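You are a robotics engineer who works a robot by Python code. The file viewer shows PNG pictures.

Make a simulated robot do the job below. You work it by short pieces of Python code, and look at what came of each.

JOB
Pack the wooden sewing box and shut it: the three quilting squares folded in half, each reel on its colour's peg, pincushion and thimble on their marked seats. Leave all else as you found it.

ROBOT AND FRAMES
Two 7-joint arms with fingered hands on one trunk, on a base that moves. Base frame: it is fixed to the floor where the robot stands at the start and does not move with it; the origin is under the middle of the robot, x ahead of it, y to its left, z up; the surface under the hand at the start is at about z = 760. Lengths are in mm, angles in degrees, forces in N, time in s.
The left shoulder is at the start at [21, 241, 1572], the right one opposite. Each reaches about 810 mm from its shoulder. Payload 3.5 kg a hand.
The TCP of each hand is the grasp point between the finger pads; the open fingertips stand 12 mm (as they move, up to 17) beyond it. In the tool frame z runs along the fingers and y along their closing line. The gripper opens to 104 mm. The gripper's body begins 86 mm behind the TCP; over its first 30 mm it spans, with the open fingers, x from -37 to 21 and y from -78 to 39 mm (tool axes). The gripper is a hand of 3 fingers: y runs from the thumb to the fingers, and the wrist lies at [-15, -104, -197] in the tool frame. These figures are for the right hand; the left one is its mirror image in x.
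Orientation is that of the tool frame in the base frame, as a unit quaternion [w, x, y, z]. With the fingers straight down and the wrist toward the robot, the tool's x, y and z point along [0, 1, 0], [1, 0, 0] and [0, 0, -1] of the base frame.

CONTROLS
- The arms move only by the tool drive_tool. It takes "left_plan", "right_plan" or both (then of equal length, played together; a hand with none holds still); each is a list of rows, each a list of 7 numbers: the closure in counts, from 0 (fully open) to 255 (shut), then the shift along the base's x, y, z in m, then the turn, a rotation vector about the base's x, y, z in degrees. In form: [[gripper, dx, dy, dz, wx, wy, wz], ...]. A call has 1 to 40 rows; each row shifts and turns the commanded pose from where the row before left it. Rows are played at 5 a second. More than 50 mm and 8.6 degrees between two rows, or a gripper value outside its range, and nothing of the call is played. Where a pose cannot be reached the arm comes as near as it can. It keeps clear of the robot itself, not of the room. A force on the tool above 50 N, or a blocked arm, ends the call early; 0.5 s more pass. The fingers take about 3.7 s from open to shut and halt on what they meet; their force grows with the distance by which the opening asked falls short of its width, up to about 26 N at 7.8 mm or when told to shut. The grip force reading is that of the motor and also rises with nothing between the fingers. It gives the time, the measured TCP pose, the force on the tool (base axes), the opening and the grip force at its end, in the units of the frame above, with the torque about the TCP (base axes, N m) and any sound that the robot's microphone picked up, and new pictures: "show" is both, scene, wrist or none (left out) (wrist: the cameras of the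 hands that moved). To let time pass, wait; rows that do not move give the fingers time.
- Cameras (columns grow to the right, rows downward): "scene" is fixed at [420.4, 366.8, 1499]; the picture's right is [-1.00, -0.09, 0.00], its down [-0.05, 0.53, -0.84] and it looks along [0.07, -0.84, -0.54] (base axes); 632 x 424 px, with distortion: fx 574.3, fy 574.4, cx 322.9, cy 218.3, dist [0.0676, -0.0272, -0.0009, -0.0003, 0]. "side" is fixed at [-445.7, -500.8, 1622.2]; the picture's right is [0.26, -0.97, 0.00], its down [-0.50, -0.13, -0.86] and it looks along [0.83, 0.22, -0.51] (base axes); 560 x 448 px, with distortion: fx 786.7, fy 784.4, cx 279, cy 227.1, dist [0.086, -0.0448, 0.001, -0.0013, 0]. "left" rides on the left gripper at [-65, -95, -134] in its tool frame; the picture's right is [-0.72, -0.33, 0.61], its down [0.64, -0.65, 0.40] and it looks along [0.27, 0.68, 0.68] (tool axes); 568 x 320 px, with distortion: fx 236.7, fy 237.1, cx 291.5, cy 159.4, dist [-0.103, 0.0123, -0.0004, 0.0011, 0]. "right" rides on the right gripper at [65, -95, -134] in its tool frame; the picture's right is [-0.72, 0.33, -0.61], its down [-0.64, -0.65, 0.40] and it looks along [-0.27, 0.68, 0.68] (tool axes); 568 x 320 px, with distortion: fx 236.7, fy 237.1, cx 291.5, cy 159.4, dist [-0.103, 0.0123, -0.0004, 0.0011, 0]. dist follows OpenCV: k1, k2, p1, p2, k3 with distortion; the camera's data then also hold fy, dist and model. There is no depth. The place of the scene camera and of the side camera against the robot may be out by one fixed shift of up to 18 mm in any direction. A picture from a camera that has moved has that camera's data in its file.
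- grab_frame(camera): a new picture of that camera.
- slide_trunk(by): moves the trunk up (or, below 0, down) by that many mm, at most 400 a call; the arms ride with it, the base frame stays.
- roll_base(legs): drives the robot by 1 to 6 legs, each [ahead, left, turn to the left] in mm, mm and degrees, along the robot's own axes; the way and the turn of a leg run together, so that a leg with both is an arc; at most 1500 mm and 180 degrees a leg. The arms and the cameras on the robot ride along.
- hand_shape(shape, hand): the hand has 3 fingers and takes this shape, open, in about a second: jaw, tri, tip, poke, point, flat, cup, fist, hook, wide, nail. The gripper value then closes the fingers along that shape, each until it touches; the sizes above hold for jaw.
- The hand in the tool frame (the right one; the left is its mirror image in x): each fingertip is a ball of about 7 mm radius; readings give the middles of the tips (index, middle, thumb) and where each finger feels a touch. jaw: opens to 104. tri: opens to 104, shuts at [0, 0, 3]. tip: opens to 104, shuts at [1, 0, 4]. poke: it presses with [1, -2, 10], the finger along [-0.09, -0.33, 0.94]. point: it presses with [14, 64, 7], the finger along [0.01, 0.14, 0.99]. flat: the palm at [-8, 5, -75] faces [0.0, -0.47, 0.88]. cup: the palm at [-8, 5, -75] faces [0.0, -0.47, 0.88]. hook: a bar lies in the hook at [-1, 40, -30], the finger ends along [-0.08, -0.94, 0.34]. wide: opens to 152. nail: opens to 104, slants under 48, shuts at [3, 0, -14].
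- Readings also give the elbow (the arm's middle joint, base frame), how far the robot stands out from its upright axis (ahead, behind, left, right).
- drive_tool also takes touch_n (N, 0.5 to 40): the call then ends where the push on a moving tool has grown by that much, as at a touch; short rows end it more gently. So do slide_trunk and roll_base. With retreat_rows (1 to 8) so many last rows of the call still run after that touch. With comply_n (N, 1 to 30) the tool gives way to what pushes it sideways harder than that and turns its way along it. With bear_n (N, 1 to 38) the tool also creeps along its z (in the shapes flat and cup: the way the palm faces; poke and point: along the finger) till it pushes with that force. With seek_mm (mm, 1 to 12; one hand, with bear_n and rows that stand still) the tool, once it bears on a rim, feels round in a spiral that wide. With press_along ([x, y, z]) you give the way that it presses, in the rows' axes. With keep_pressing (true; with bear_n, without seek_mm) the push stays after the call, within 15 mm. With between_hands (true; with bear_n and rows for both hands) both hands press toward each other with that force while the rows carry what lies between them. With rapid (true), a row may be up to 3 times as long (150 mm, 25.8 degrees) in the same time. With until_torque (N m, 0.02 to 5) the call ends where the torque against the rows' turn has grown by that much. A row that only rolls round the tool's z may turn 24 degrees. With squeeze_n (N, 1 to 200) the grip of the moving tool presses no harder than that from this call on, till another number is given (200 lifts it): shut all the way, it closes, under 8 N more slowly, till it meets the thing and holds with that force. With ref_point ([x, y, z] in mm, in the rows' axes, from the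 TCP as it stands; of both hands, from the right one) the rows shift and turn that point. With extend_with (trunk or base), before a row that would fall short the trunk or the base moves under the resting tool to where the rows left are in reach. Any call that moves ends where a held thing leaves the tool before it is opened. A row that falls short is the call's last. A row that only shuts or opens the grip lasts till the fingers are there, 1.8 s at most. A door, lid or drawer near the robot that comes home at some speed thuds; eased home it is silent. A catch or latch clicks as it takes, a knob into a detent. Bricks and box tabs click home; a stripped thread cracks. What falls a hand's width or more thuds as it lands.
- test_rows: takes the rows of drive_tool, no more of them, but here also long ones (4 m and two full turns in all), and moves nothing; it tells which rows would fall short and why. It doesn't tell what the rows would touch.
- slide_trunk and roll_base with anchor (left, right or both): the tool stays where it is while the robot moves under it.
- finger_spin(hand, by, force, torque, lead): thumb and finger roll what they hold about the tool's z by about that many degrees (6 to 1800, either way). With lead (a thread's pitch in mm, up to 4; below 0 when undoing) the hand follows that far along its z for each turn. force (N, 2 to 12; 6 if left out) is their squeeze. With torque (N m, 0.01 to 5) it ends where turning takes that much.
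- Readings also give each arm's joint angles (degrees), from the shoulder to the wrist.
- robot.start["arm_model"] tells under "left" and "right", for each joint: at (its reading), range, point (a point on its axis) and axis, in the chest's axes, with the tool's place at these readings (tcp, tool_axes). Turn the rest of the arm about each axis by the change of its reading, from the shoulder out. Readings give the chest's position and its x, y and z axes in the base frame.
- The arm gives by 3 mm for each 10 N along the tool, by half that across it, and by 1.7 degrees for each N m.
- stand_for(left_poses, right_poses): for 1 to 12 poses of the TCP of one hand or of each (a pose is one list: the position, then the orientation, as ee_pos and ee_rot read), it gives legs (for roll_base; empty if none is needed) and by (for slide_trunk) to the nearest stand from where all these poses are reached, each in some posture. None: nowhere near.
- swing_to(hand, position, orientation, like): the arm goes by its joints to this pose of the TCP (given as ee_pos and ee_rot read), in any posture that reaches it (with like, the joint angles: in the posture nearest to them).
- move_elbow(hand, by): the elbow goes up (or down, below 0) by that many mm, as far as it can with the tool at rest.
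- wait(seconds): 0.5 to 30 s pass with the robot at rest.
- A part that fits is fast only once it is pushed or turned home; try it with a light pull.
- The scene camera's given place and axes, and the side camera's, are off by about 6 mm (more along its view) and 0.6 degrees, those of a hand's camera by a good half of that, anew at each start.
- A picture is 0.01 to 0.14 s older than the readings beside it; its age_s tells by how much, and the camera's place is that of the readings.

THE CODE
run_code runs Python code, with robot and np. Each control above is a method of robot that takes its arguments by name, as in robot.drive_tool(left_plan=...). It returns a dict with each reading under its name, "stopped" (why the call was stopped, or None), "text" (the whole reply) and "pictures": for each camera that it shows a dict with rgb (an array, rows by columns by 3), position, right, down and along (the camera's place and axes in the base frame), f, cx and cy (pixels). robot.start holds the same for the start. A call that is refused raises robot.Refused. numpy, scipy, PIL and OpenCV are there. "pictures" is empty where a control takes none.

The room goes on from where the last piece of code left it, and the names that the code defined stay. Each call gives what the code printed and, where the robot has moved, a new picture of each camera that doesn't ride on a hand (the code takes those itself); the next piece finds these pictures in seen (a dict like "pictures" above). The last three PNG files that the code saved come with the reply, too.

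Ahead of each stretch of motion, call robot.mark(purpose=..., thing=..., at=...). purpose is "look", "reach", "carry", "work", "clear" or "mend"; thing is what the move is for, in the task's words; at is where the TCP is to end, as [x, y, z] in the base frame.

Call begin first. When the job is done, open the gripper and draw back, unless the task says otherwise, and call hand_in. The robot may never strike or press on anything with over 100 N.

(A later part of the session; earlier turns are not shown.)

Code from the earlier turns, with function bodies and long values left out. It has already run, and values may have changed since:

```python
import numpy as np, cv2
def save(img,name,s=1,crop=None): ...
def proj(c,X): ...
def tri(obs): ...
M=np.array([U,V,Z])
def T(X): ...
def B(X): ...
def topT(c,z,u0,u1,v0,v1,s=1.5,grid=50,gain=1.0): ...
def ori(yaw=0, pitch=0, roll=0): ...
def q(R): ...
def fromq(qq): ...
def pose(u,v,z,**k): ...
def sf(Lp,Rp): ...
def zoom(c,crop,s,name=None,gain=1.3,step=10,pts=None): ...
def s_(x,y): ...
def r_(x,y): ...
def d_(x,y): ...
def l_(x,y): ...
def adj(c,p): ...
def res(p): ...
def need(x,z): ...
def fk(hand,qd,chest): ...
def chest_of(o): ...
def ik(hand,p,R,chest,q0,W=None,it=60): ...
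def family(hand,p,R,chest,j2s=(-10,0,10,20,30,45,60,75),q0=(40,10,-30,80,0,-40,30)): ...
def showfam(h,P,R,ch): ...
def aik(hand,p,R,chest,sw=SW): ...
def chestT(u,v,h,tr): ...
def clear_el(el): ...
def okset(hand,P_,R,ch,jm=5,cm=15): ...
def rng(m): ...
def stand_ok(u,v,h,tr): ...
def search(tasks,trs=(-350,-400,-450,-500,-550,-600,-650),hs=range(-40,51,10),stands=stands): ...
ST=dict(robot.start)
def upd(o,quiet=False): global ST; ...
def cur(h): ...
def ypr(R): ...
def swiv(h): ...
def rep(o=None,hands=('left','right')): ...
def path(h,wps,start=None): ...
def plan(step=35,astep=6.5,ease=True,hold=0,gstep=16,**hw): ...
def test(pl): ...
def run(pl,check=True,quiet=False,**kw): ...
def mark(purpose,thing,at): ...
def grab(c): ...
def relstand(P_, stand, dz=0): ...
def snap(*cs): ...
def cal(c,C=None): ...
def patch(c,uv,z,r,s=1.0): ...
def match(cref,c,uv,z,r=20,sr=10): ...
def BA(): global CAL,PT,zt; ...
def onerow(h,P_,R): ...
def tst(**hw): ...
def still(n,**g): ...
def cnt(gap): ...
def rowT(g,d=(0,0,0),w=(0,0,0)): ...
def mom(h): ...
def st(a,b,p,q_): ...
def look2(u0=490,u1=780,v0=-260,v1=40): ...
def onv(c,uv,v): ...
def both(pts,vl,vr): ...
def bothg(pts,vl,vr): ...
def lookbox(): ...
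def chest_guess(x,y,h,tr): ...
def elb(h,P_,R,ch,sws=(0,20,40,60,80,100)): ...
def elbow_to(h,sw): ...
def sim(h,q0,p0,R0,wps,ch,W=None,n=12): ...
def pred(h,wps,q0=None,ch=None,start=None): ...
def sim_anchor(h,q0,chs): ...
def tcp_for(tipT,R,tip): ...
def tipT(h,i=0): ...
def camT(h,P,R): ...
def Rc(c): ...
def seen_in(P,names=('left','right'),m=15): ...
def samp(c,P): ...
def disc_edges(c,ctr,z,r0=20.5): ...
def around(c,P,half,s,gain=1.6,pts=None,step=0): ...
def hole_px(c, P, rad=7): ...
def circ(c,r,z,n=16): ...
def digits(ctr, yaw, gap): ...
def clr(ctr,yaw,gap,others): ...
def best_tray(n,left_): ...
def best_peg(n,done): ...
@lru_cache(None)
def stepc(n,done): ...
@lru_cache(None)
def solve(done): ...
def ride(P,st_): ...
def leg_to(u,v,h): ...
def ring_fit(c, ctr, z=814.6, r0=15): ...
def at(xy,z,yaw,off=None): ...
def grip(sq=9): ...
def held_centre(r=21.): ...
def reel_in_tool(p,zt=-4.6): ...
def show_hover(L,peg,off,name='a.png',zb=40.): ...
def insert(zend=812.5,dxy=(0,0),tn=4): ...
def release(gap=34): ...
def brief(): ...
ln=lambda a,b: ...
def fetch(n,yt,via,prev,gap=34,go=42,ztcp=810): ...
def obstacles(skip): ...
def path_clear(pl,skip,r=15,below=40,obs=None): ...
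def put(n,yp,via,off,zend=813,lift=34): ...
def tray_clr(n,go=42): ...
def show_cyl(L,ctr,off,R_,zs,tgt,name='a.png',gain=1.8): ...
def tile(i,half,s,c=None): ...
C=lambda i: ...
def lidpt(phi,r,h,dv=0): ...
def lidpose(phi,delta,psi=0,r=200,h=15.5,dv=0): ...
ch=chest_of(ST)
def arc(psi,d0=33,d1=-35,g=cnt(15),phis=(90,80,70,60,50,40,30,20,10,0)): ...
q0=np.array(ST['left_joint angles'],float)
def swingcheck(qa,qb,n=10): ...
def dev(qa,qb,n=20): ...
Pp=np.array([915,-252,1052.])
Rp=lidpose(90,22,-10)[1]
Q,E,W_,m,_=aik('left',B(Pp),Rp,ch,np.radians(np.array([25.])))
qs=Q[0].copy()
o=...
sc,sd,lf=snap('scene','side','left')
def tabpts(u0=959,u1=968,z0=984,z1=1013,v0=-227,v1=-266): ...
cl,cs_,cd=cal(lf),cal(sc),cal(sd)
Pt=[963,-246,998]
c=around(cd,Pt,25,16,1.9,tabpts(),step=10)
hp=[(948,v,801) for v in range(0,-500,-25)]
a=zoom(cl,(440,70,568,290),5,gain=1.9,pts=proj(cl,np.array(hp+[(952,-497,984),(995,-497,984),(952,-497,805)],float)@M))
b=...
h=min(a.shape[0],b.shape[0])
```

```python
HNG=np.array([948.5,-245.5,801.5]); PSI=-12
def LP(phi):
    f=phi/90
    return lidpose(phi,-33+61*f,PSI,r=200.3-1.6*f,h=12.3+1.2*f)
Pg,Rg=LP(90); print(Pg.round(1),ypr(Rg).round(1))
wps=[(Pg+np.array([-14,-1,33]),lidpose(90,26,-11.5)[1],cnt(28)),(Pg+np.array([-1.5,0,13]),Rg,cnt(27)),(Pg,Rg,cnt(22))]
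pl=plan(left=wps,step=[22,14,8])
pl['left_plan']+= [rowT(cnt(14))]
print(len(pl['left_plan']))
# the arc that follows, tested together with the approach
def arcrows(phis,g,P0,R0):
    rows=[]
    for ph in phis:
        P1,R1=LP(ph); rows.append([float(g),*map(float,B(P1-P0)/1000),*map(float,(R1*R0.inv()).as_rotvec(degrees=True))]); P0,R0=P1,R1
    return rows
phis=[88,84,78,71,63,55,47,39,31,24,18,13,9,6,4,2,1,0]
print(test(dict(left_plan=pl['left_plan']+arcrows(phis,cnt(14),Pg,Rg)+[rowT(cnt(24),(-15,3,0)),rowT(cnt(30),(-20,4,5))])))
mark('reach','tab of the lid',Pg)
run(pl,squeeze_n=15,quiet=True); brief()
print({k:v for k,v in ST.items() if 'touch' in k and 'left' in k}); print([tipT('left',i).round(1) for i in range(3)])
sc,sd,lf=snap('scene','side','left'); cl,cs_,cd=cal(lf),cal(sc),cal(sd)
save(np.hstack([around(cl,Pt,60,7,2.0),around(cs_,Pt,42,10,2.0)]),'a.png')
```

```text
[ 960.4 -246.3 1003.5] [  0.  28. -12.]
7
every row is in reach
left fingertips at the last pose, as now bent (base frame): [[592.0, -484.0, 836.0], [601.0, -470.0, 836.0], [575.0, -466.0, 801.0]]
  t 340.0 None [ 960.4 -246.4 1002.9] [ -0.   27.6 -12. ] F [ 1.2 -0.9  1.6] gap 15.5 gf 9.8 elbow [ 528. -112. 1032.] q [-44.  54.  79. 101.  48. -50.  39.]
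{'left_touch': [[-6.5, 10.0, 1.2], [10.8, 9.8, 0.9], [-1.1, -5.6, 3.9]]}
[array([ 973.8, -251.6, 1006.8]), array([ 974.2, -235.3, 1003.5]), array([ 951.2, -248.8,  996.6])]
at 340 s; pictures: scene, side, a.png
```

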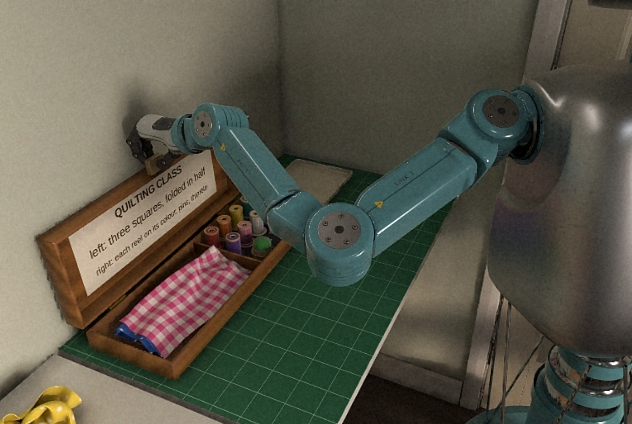

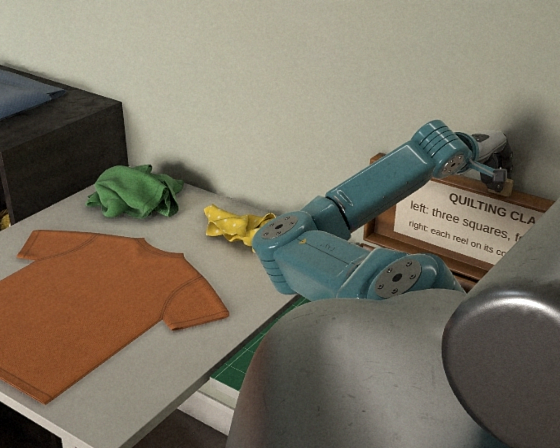

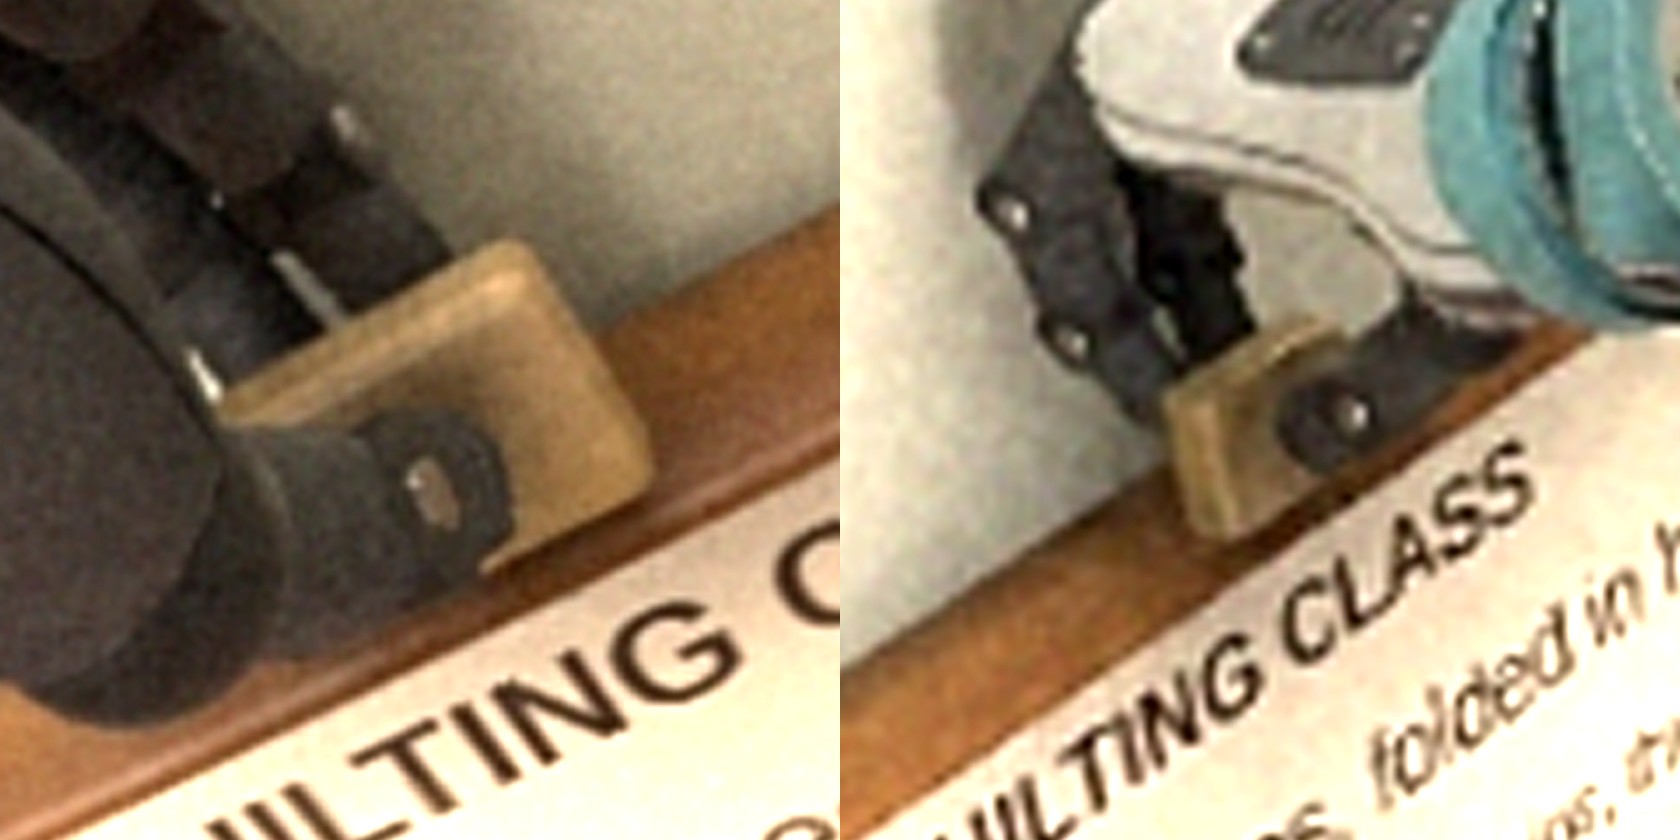

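```python
phis=[88,84,78,71,63.5,56,48.5,41,34,27.5,21.5,16.5,12.5,9.5,7.5,6.5]
P0,R0=cur('left')
rows=arcrows(phis,cnt(14),Pg,Rg)
mark('work','lid of the sewing box',LP(0)[0])
o=run(dict(left_plan=rows),quiet=True); brief()
print({k:v for k,v in ST.items() if ('touch' in k and 'left' in k) or 'sound' in k}); print([tipT('left',i).round(1) for i in range(3)])
print(o['text'][:120]); print([l for l in o['text'].split('\n') if 'sound' in l or 'heard' in l or 'stop' in l])
sc,sd,lf=snap('scene','side','left'); cl,cs_,cd=cal(lf),cal(sc),cal(sd)
save(np.clip(lf['rgb']*1.6,0,255).astype(np.uint8),'c.png',2)
zoom(cs_,(50,170,370,400),4,'a.png',gain=1.7,step=0);
```

```text
t 343.2 stopped in row 15 (left hand): the held thing left the tool; the commanded pose is now the measured one [ 749.3 -246.6  846. ] [-11.7  53.9  -2. ] F [ 1.3 -1.7  0. ] gap 13.7 gf 0.1 elbow [ 266. -161.  946.] q [-46.  -0.  52. 120.  30.  11.  14.]
{'left_touch': [None, None, [0.1, -11.3, -0.7]]}
[array([ 759.5, -254.7,  854.4]), array([ 763.1, -237.6,  854.2]), array([ 741.7, -244.9,  830.5])]
t: 343.2
left_ee_pos: [617.2, -491.2, 846.0]
left_ee_rot: [0.404, 0.776, 0.439, 0.206]
left_wrist_force: [0.6, -2.0, 0.0
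['stopped in row 15 (left hand): the held thing left the tool; the commanded pose is now the measured one']
at 343 s; pictures: scene, side, c.png, a.png
```

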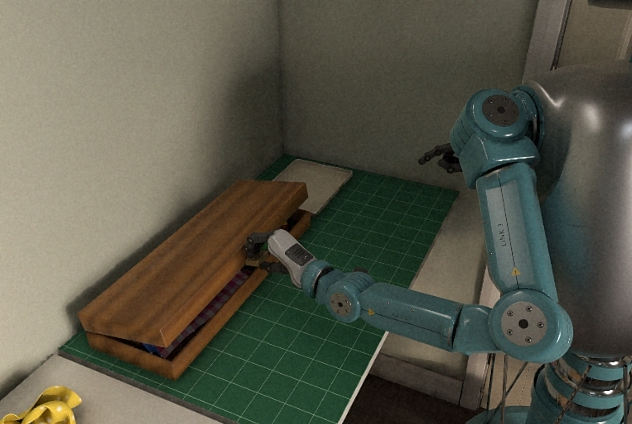

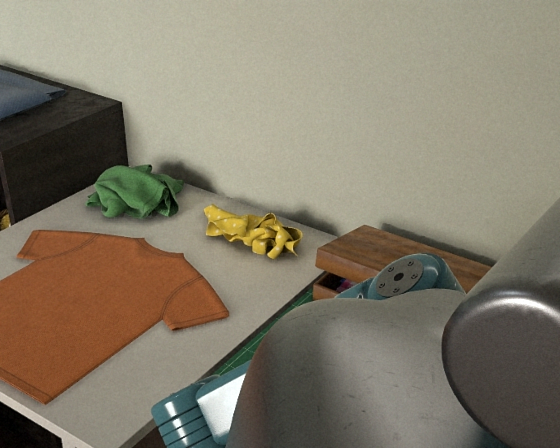

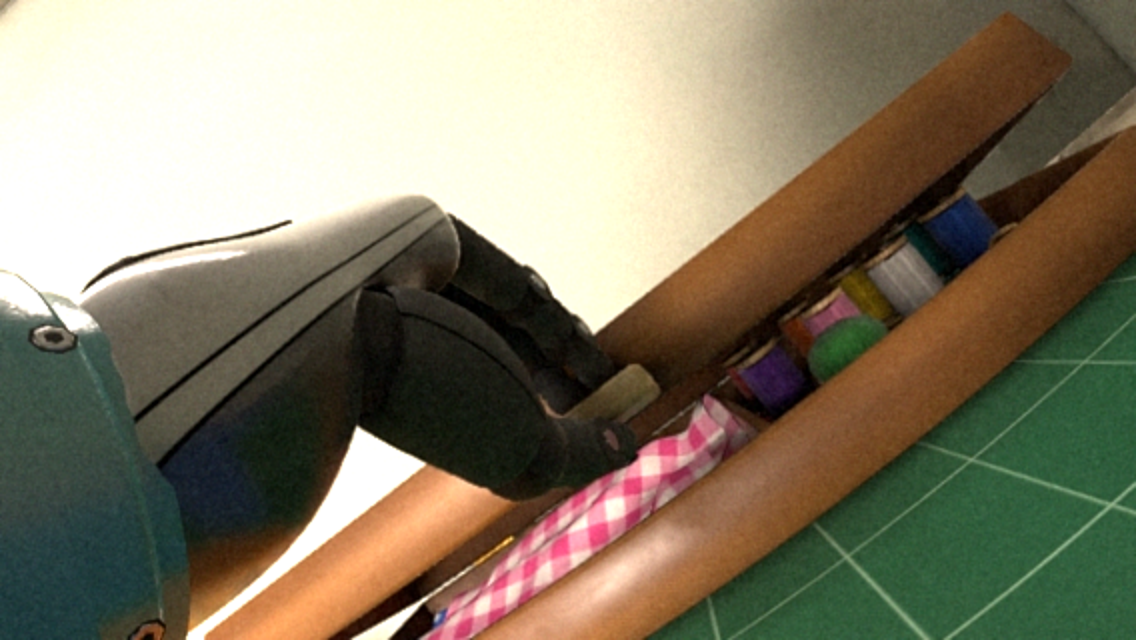

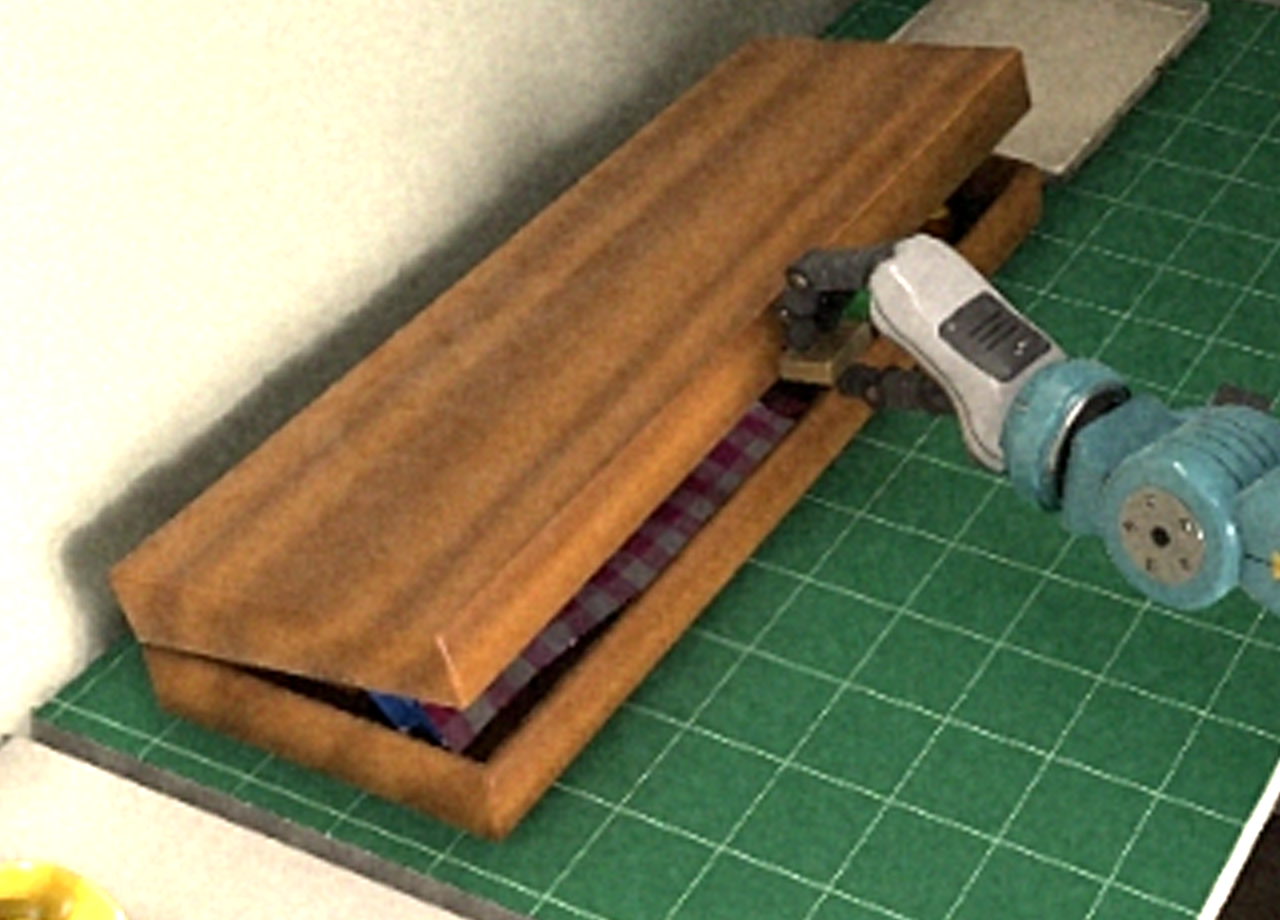

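```python
brief()
P0,R0=cur('left'); P0=T(P0)
def LP2(phi):
    f=min(max((8.5-phi)/8.5,0),1)
    return lidpose(phi,-28.3-4.7*f,-12+4*f,r=200.2,h=12.3)
print(P0.round(1),[ (p,LP2(p)[0].round(1)) for p in (8.5,8,0,-1)])
rows=[];Pa,Ra=P0,R0
for ph in (7,5.7,4.4,3.2,2.2,1.4,0.8,0.3,-0.1,-0.5,-0.9):
    P1,R1=LP2(ph); rows.append([cnt(14),*map(float,B(P1-Pa)/1000),*map(float,(R1*Ra.inv()).as_rotvec(degrees=True))]); Pa,Ra=P1,R1
mark('work','lid of the sewing box',LP2(0)[0])
o=run(dict(left_plan=rows),quiet=True,touch_n=5); brief()
print(ST.get('left_touch')); print([tipT('left',i).round(1) for i in range(3)])
print([l for l in o['text'].split('\n') if 'sound' in l or 'heard' in l or 'stop' in l or 'click' in l or 'thud' in l])
sc,sd,lf=snap('scene','side','left'); cl,cs_,cd=cal(lf),cal(sc),cal(sd)
save(np.clip(lf['rgb']*1.6,0,255).astype(np.uint8),'c.png',2)
zoom(cs_,(50,170,370,400),4,'a.png',gain=1.7,step=0);
```

```text
t 343.2 stopped in row 15 (left hand): the held thing left the tool; the commanded pose is now the measured one [ 749.3 -246.6  846. ] [-11.7  53.9  -2. ] F [ 1.3 -1.7  0. ] gap 13.7 gf 0.1 elbow [ 266. -161.  946.] q [-46.  -0.  52. 120.  30.  11.  14.]
[ 749.3 -246.6  846. ] [(8.5, array([ 749.3, -246.3,  845.4])), (8, array([ 749. , -246.3,  843.6])), (0, array([ 745.2, -246.6,  815.7])), (-1, array([ 745. , -246.6,  812.2]))]
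  t 345.8 None [ 745.1 -246.3  812.1] [-8.2 58.1  0.4] F [ 0.6 -1.8  1.1] gap 16.6 gf 0.1 elbow [ 268. -174.  931.] q [-42.  -1.  45. 114.  40.  22.  -4.]
[[-6.4, 8.7, 6.4], None, [-0.6, -9.7, -2.8]]
[array([ 754.5, -254.3,  822.5]), array([ 755.8, -238.4,  822.1]), array([ 739.7, -245.3,  798.5])]
[]
at 346 s; pictures: scene, side, c.png, a.png
```

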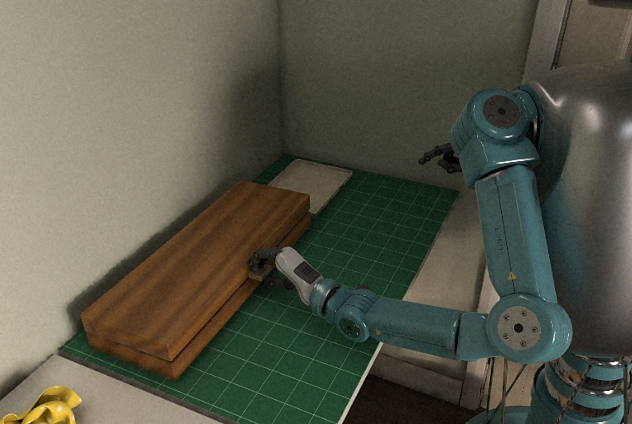

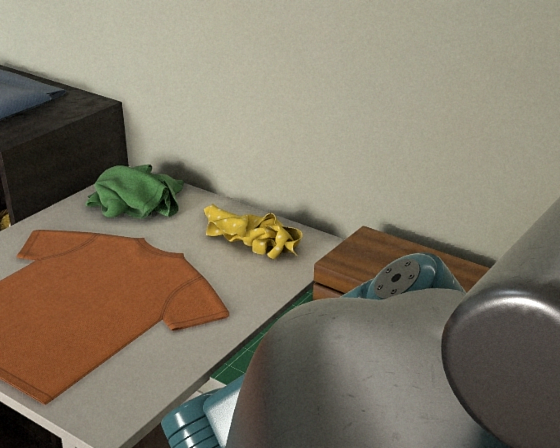

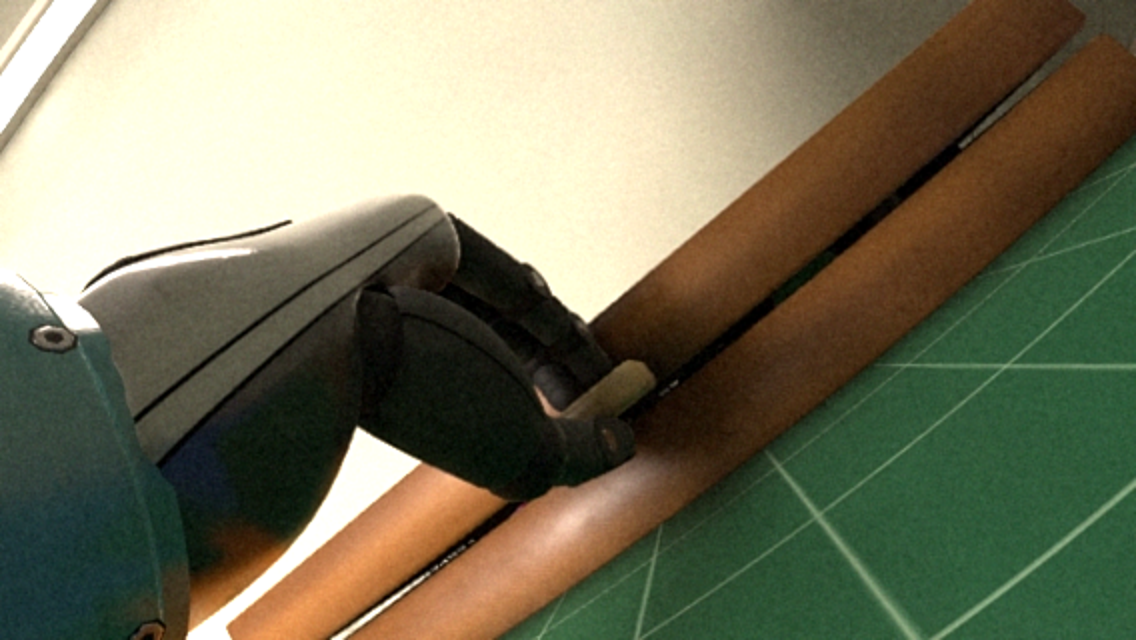

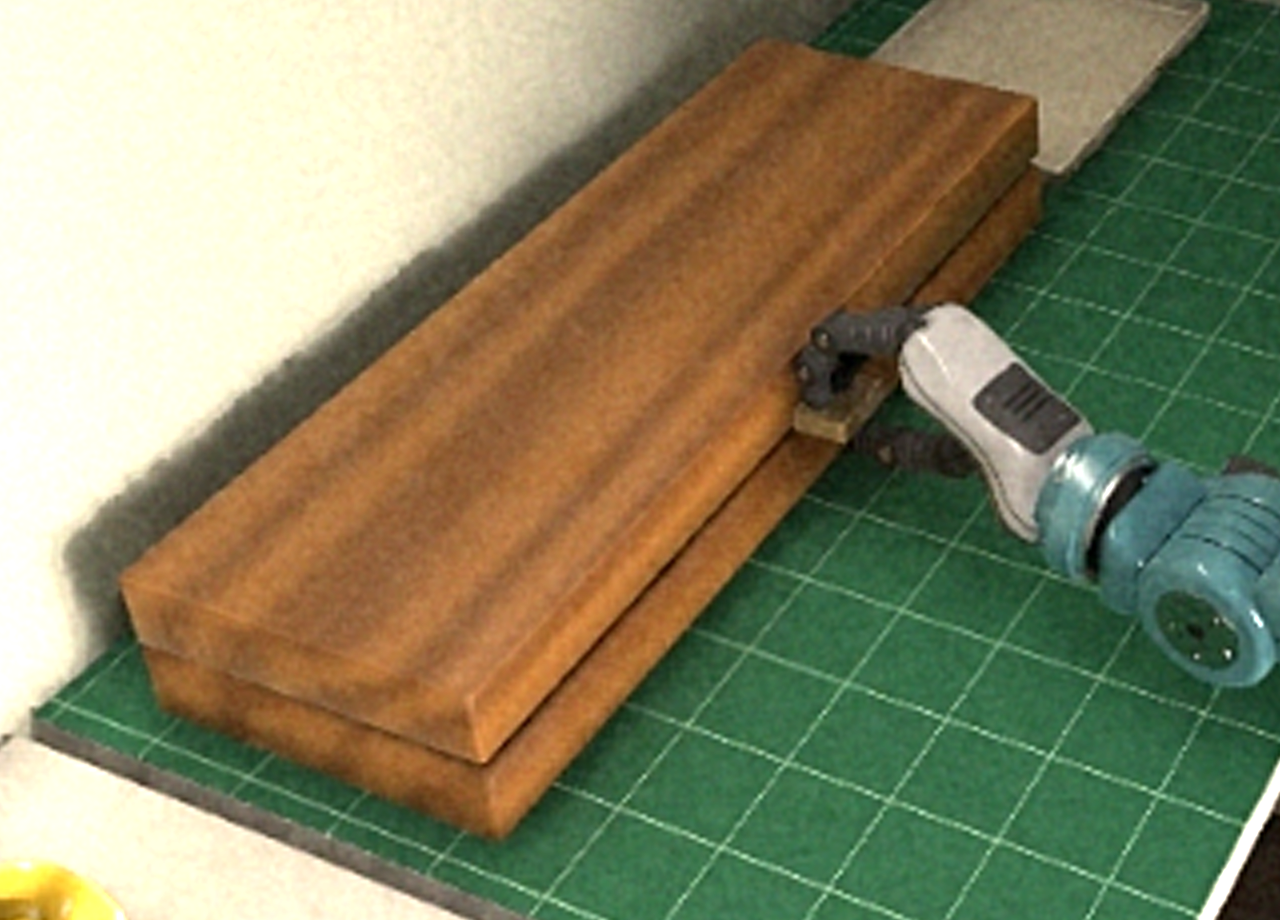

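```python
pts=[(765,v,z) for v in (-290,-350,-420) for z in (795,800,805,810)]
a=zoom(cl,(300,20,560,220),6,gain=2.0,pts=proj(cl,np.array(pts,float)@M)); save(a,'a.png')
print(o['text'])
```

```text
t: 345.8
left_ee_pos: [613.4, -489.5, 812.1]
left_ee_rot: [0.416, 0.752, 0.446, 0.251]
left_wrist_force: [-0.1, -1.9, 1.1]
left_moment: [0.11, 0.12, 0.32]
left_finger_gap: 16.6
left_grip_force: 0.1
left_shape: jaw
left_fingertips: [[-6.5, 14.4, 3.3], [9.4, 13.4, 2.8], [0.1, -14.5, 2.5]]
left_touch: [[-6.4, 8.7, 6.4], -, [-0.6, -9.7, -2.8]]
left_joint angles: [-42.3, -0.9, 45.2, 113.6, 40.0, 22.0, -4.0]
left_elbow: [191.0, -256.0, 931.0]
right_ee_pos: [260.2, -747.9, 895.9]
right_ee_rot: [0.224, 0.709, 0.638, 0.199]
right_wrist_force: [-0.4, -0.6, -1.1]
right_moment: [0.01, -0.19, 0.09]
right_finger_gap: 95.9
right_grip_force: 0.0
right_shape: point
right_fingertips: [[14.1, 62.1, -0.5], [-9.1, -7.2, -56.7], [18.4, 29.9, -27.5]]
right_joint angles: [24.7, -1.6, -54.6, 122.6, 17.9, -59.2, -3.9]
right_elbow: [-162.0, -694.0, 837.0]
left joints allow a turn about the tool's z of: [220.0, -10.0]
trunk travel left (down, up): [-223.0, 531.0]
robot x, y, heading: [-15.0, -469.0, -73.4]
stands out: [370.0, 240.0, 620.0, 300.0]
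chest position: [7.2, -532.4, 1129.6]
chest axes: [[0.2835, -0.9386, -0.1968], [0.9573, 0.2891, -0.0001], [0.057, -0.1883, 0.9805]]
at 346 s; pictures: a.png
```

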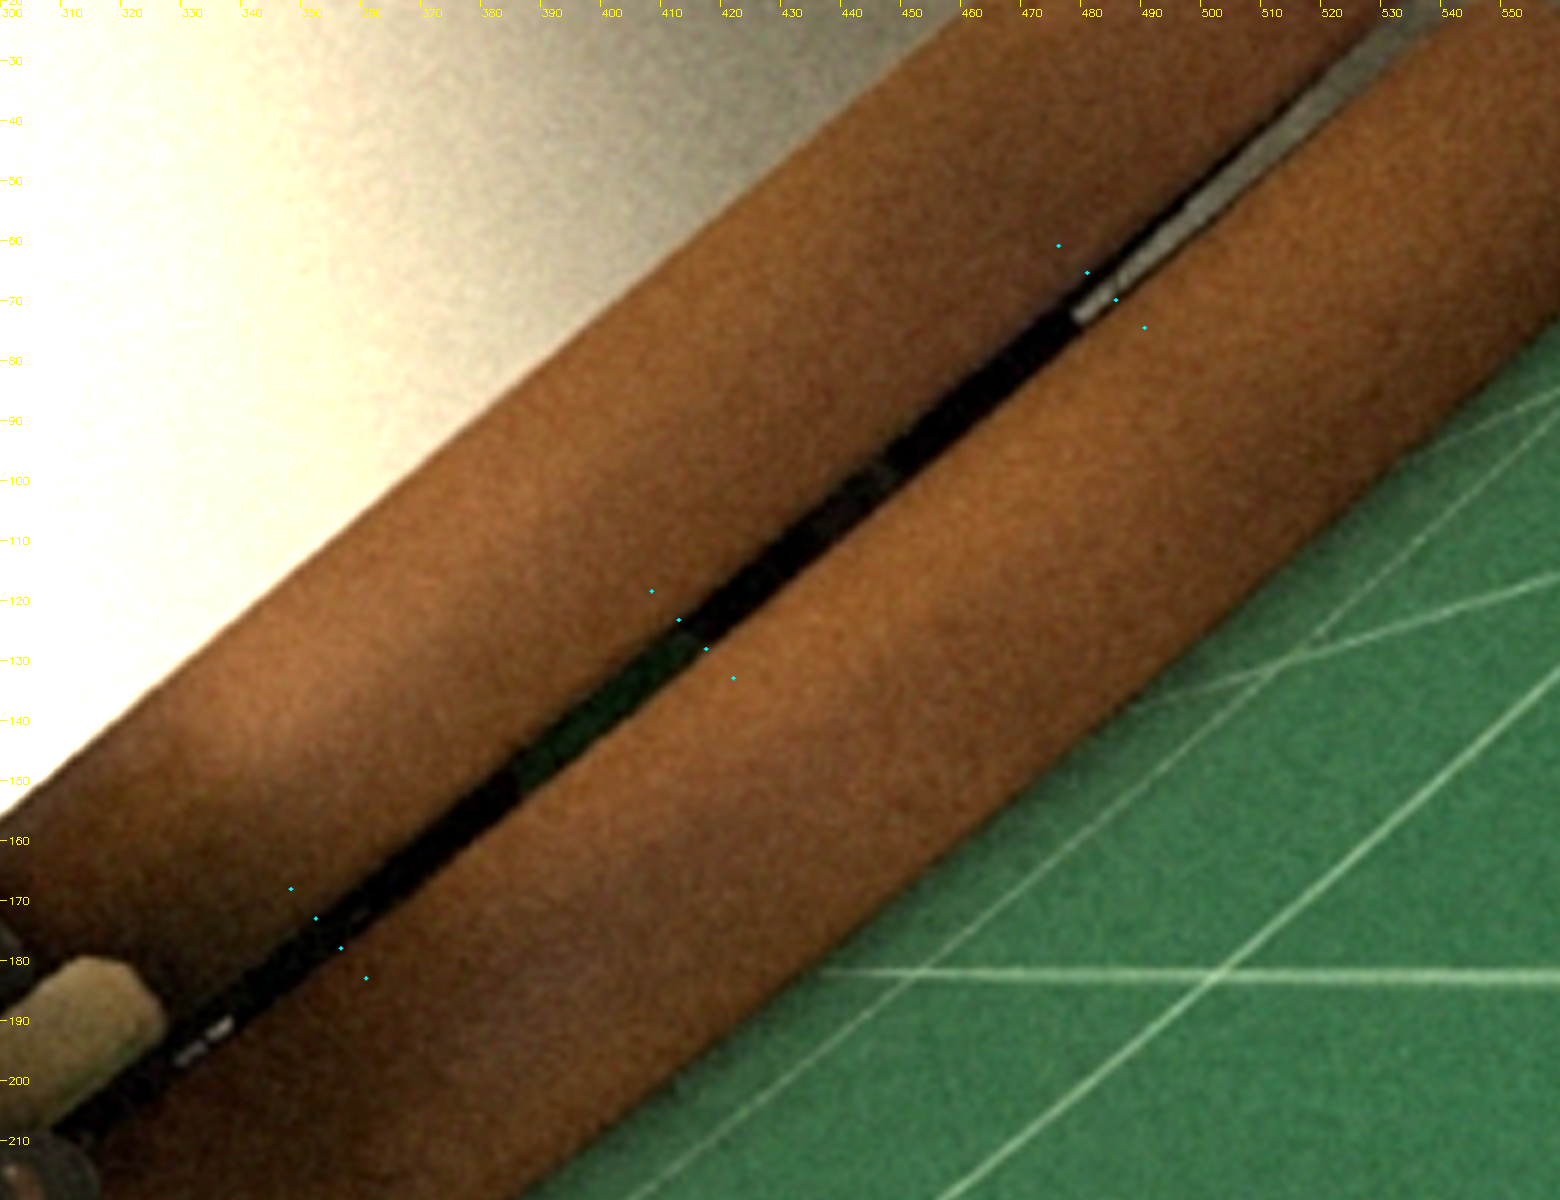

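```python
rows=[rowT(cnt(14),(0,0,-dz)) for dz in (2,1.8,1.4,1.2,1,1,1)]
p0,_=cur('left'); mark('work','lid of the sewing box',T(p0)+np.array([0,0,-6.]))
o=run(dict(left_plan=rows),quiet=True,touch_n=4); brief()
print(ST.get('left_touch')); print([tipT('left',i).round(1) for i in range(3)])
print([l for l in o['text'].split('\n') if 'sound' in l or 'heard' in l or 'stop' in l or 'click' in l or 'thud' in l])
sc,sd,lf=snap('scene','side','left'); cl,cs_,cd=cal(lf),cal(sc),cal(sd)
save(np.clip(lf['rgb']*1.6,0,255).astype(np.uint8),'c.png',2)
zoom(cs_,(50,170,370,400),4,'a.png',gain=1.7,step=0);
```

```text
t 348.2 stopped in row 7 (left hand): the force on the tool changed by as much as was asked; the commanded pose now lies on the row's line, as far along as the tool got [ 744.6 -246.6  805.5] [-8.1 58.3  0.4] F [ 2.2 -1.6  4.2] gap 14.9 gf 0.1 elbow [ 270. -174.  929.] q [-42.  -1.  44. 112.  39.  24.  -4.]
[[-6.8, 10.6, 6.6], [12.3, 12.0, 9.8], [-0.3, -10.1, -1.7]]
[array([ 755.3, -254.3,  816. ]), array([ 757.3, -237.3,  815.5]), array([ 739.2, -245.6,  791.8])]
["stopped in row 7 (left hand): the force on the tool changed by as much as was asked; the commanded pose now lies on the row's line, as far along as the tool got"]
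at 348 s; pictures: scene, side, c.png, a.png
```

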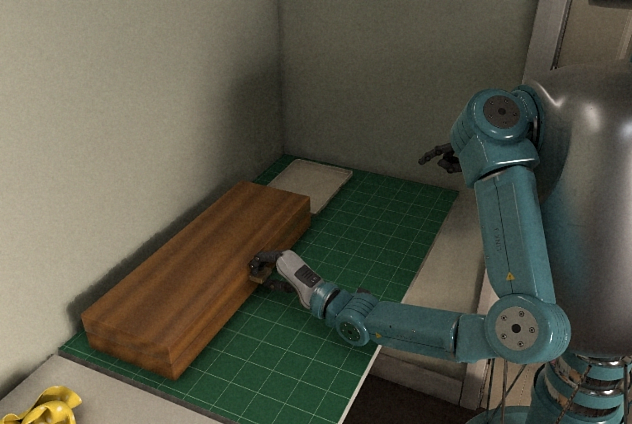

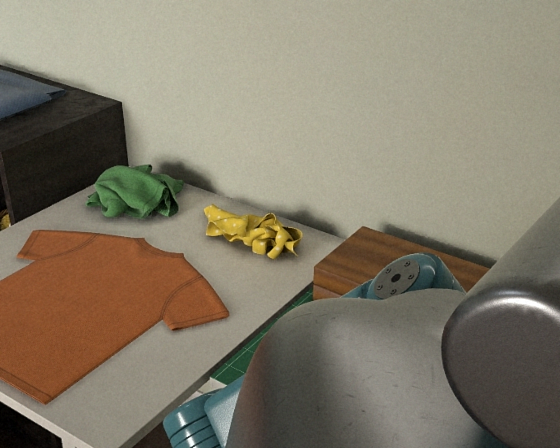

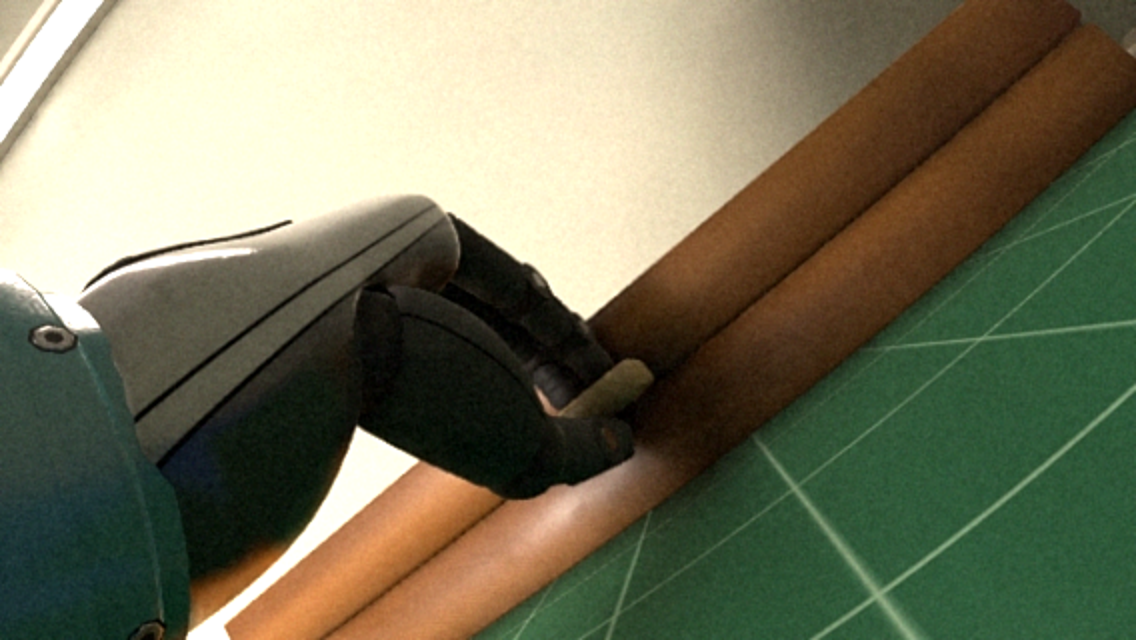

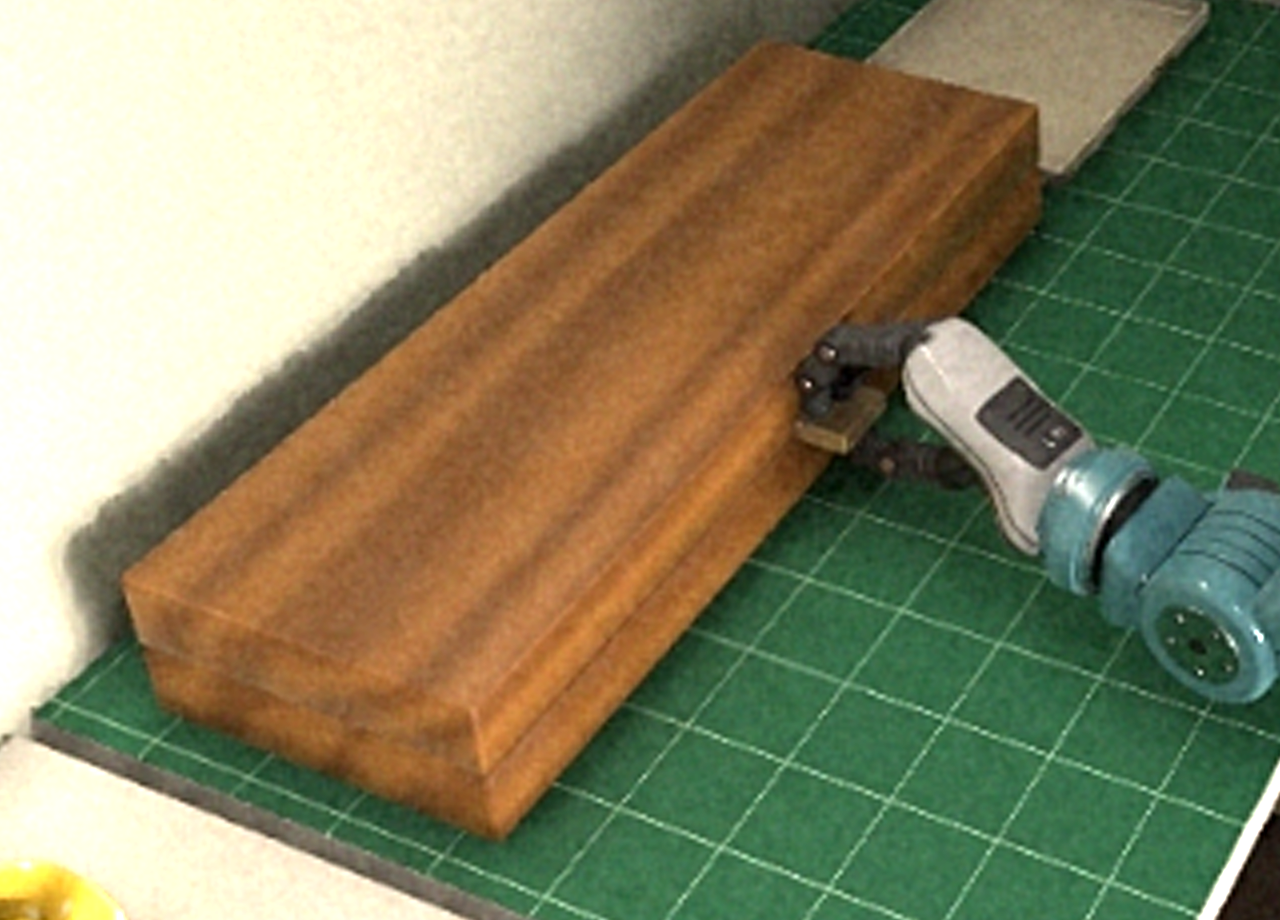

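```python
p0,R0=cur('left'); p0=T(p0)
wps=[(p0+np.array([-6,1,0.]),R0,cnt(26)),(p0+np.array([-34,4,3.]),ori(-8,57),cnt(38)),(np.array([695,-236,880.]),ori(-8,52),cnt(72)),(np.array([700,-232,935.]),ori(-8,50),0)]
pred('left',wps)
pl=plan(left=wps,step=[8,18,35,35]); print(len(pl['left_plan']),test(pl)[:200]); print(np.round(np.array(pl['left_plan'])*[1,1000,1000,1000,1,1,1],1))
mark('clear','lid of the sewing box',wps[-1][0])
o=run(pl,quiet=True); brief()
print([l for l in o['text'].split('\n') if 'sound' in l or 'heard' in l or 'stop' in l or 'click' in l or 'thud' in l])
if not o['stopped']:
    mark('clear','right hand, opened',T(cur('right')[0]))
    o=robot.hand_shape(shape='jaw',hand='right'); upd(o,True)
print(ST['left_finger_gap'],ST['right_finger_gap'],ST['right_shape'],ST['stopped'])
sc,sd,lf=snap('scene','side','left'); cl,cs_,cd=cal(lf),cal(sc),cal(sd)
save(np.clip(lf['rgb']*1.6,0,255).astype(np.uint8),'c.png',2)
zoom(cs_,(50,170,370,400),4,'a.png',gain=1.7,step=0);
```

```text
left elbow end [ 207. -170.  994.] min v -174.2 min z 929.1 q end [-55. -11.  65. 141.  51.  -4.   2.] joint margin [ 11.  12.  82.   3. 113.  90. 168.] err 0.0
15 every row is in reach
left fingertips at the last pose, as now bent (base frame): [[585.0, -472.0, 943.0], [593.0, -457.0, 943.0], [570.0, -457.0, 921.0]]
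[[212.   -0.4   0.2   0.    0.    0.    0. ]
 [196.   -2.9   1.6   0.    0.    0.    0. ]
 [181.   -7.4   3.8   0.3   0.1   0.4   0. ]
 [165.  -16.3   7.9   1.8   0.2   0.7   0. ]
 [149.   -6.2   3.9   4.1   0.3   0.8   0. ]
 [134.   -3.8   2.9  10.6   0.4   0.8  -0. ]
 [118.   -2.9   2.5  15.2   0.4   0.8   0. ]
 [102.   -2.    2.   17.1   0.4   0.8  -0. ]
 [ 86.   -0.9   1.6  16.4   0.4   0.8   0. ]
 [ 71.    0.1   1.   13.3   0.4   0.7  -0. ]
 [ 55.    0.5   0.8  12.    0.2   0.4   0. ]
 [ 39.    0.8   0.6  11.6   0.2   0.4  -0. ]
 [ 24.    1.3   0.4  11.2   0.2   0.4   0. ]
 [  8.    2.    0.   10.8   0.2   0.4   0. ]
 [  0.    1.4  -0.2   5.2   0.1   0.2   0. ]]
  t 352.1 None [ 699.9 -232.3  934. ] [-7.9 50.  -0.3] F [ 0.7 -2.2  1.3] gap 103.0 gf 0.1 elbow [ 219. -133. 1047.] q [-67.  -4.  57. 141. 105.  11. -48.]
[]
103.0 92.2 jaw None
at 354 s; pictures: scene, side, c.png, a.png
```

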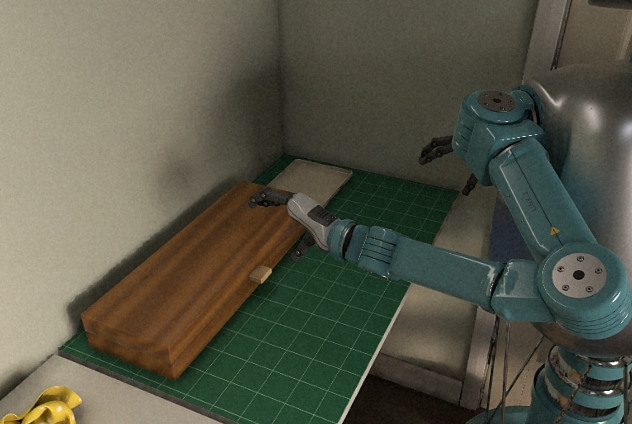

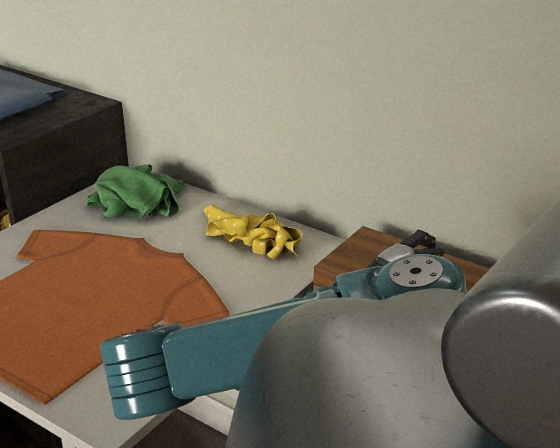

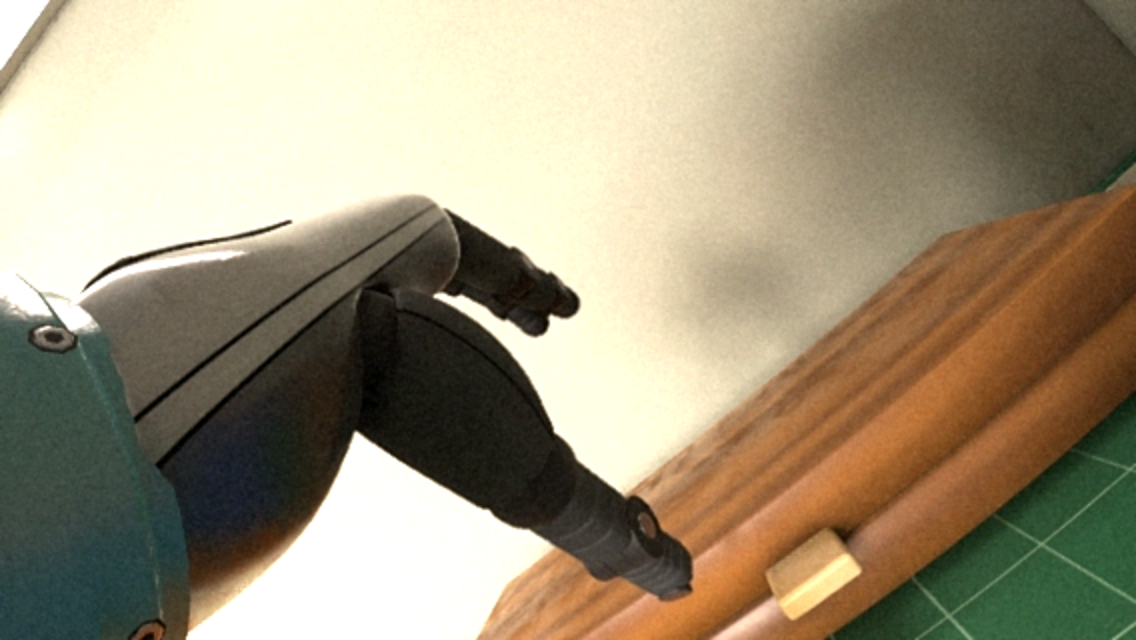

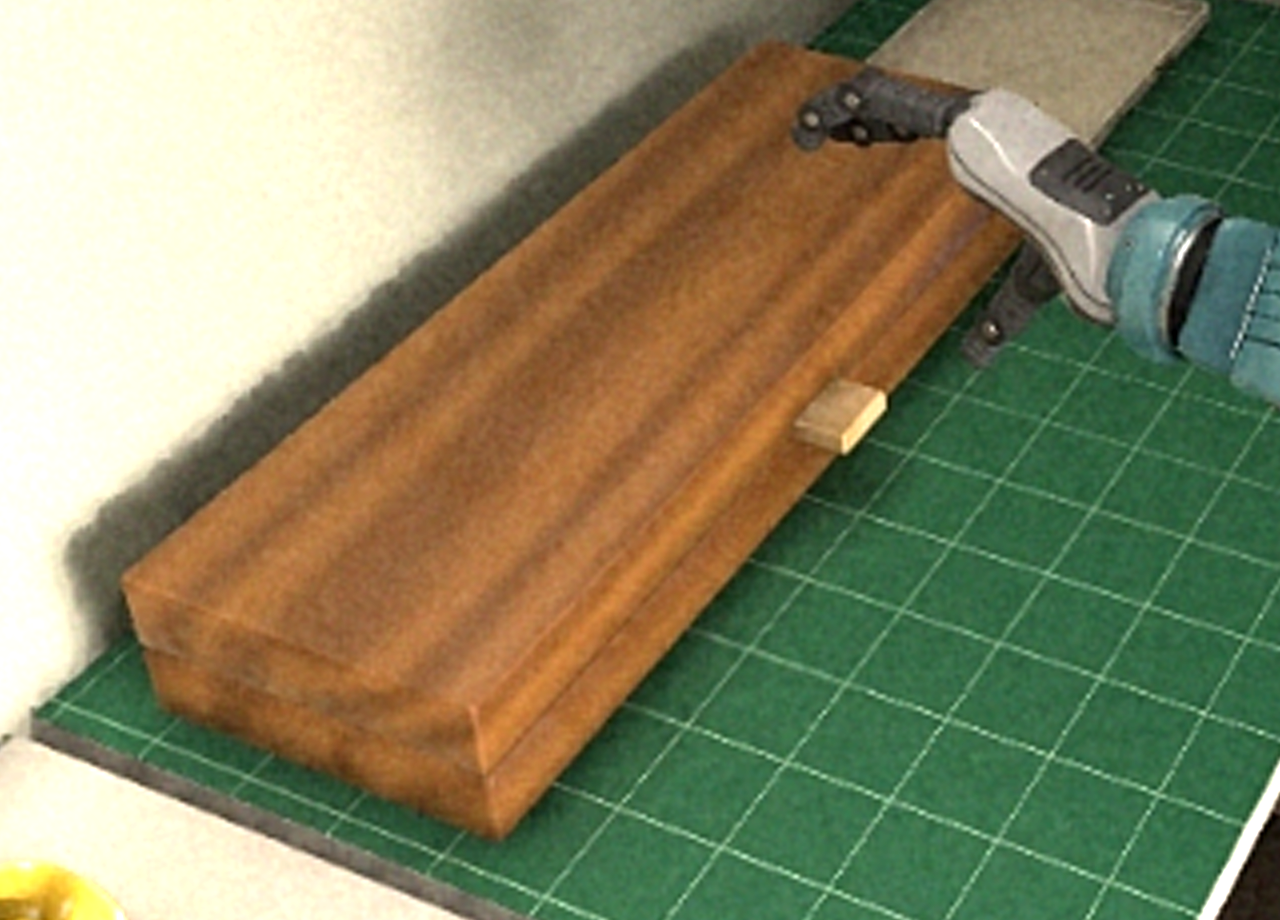

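```python
s0=robot.start['pictures']
sc,sd=snap('scene','side')
save(np.clip(np.hstack([s0['scene']['rgb'],sc['rgb']])*1.4,0,255).astype(np.uint8),'a.png',1.5)
save(np.hstack([s0['side']['rgb'],sd['rgb']]),'b.png',1.5)
print(ST.get('left_touch'),ST.get('right_touch'),ST['left_wrist_force'],ST['right_wrist_force'])
```

```text
[[-6.8, 10.6, 6.6], [12.3, 12.0, 9.8], [-0.3, -10.1, -1.7]] None [0.0, -2.2, 1.5] [0.0, -0.7, -0.8]
at 356 s; pictures: a.png, b.png
```

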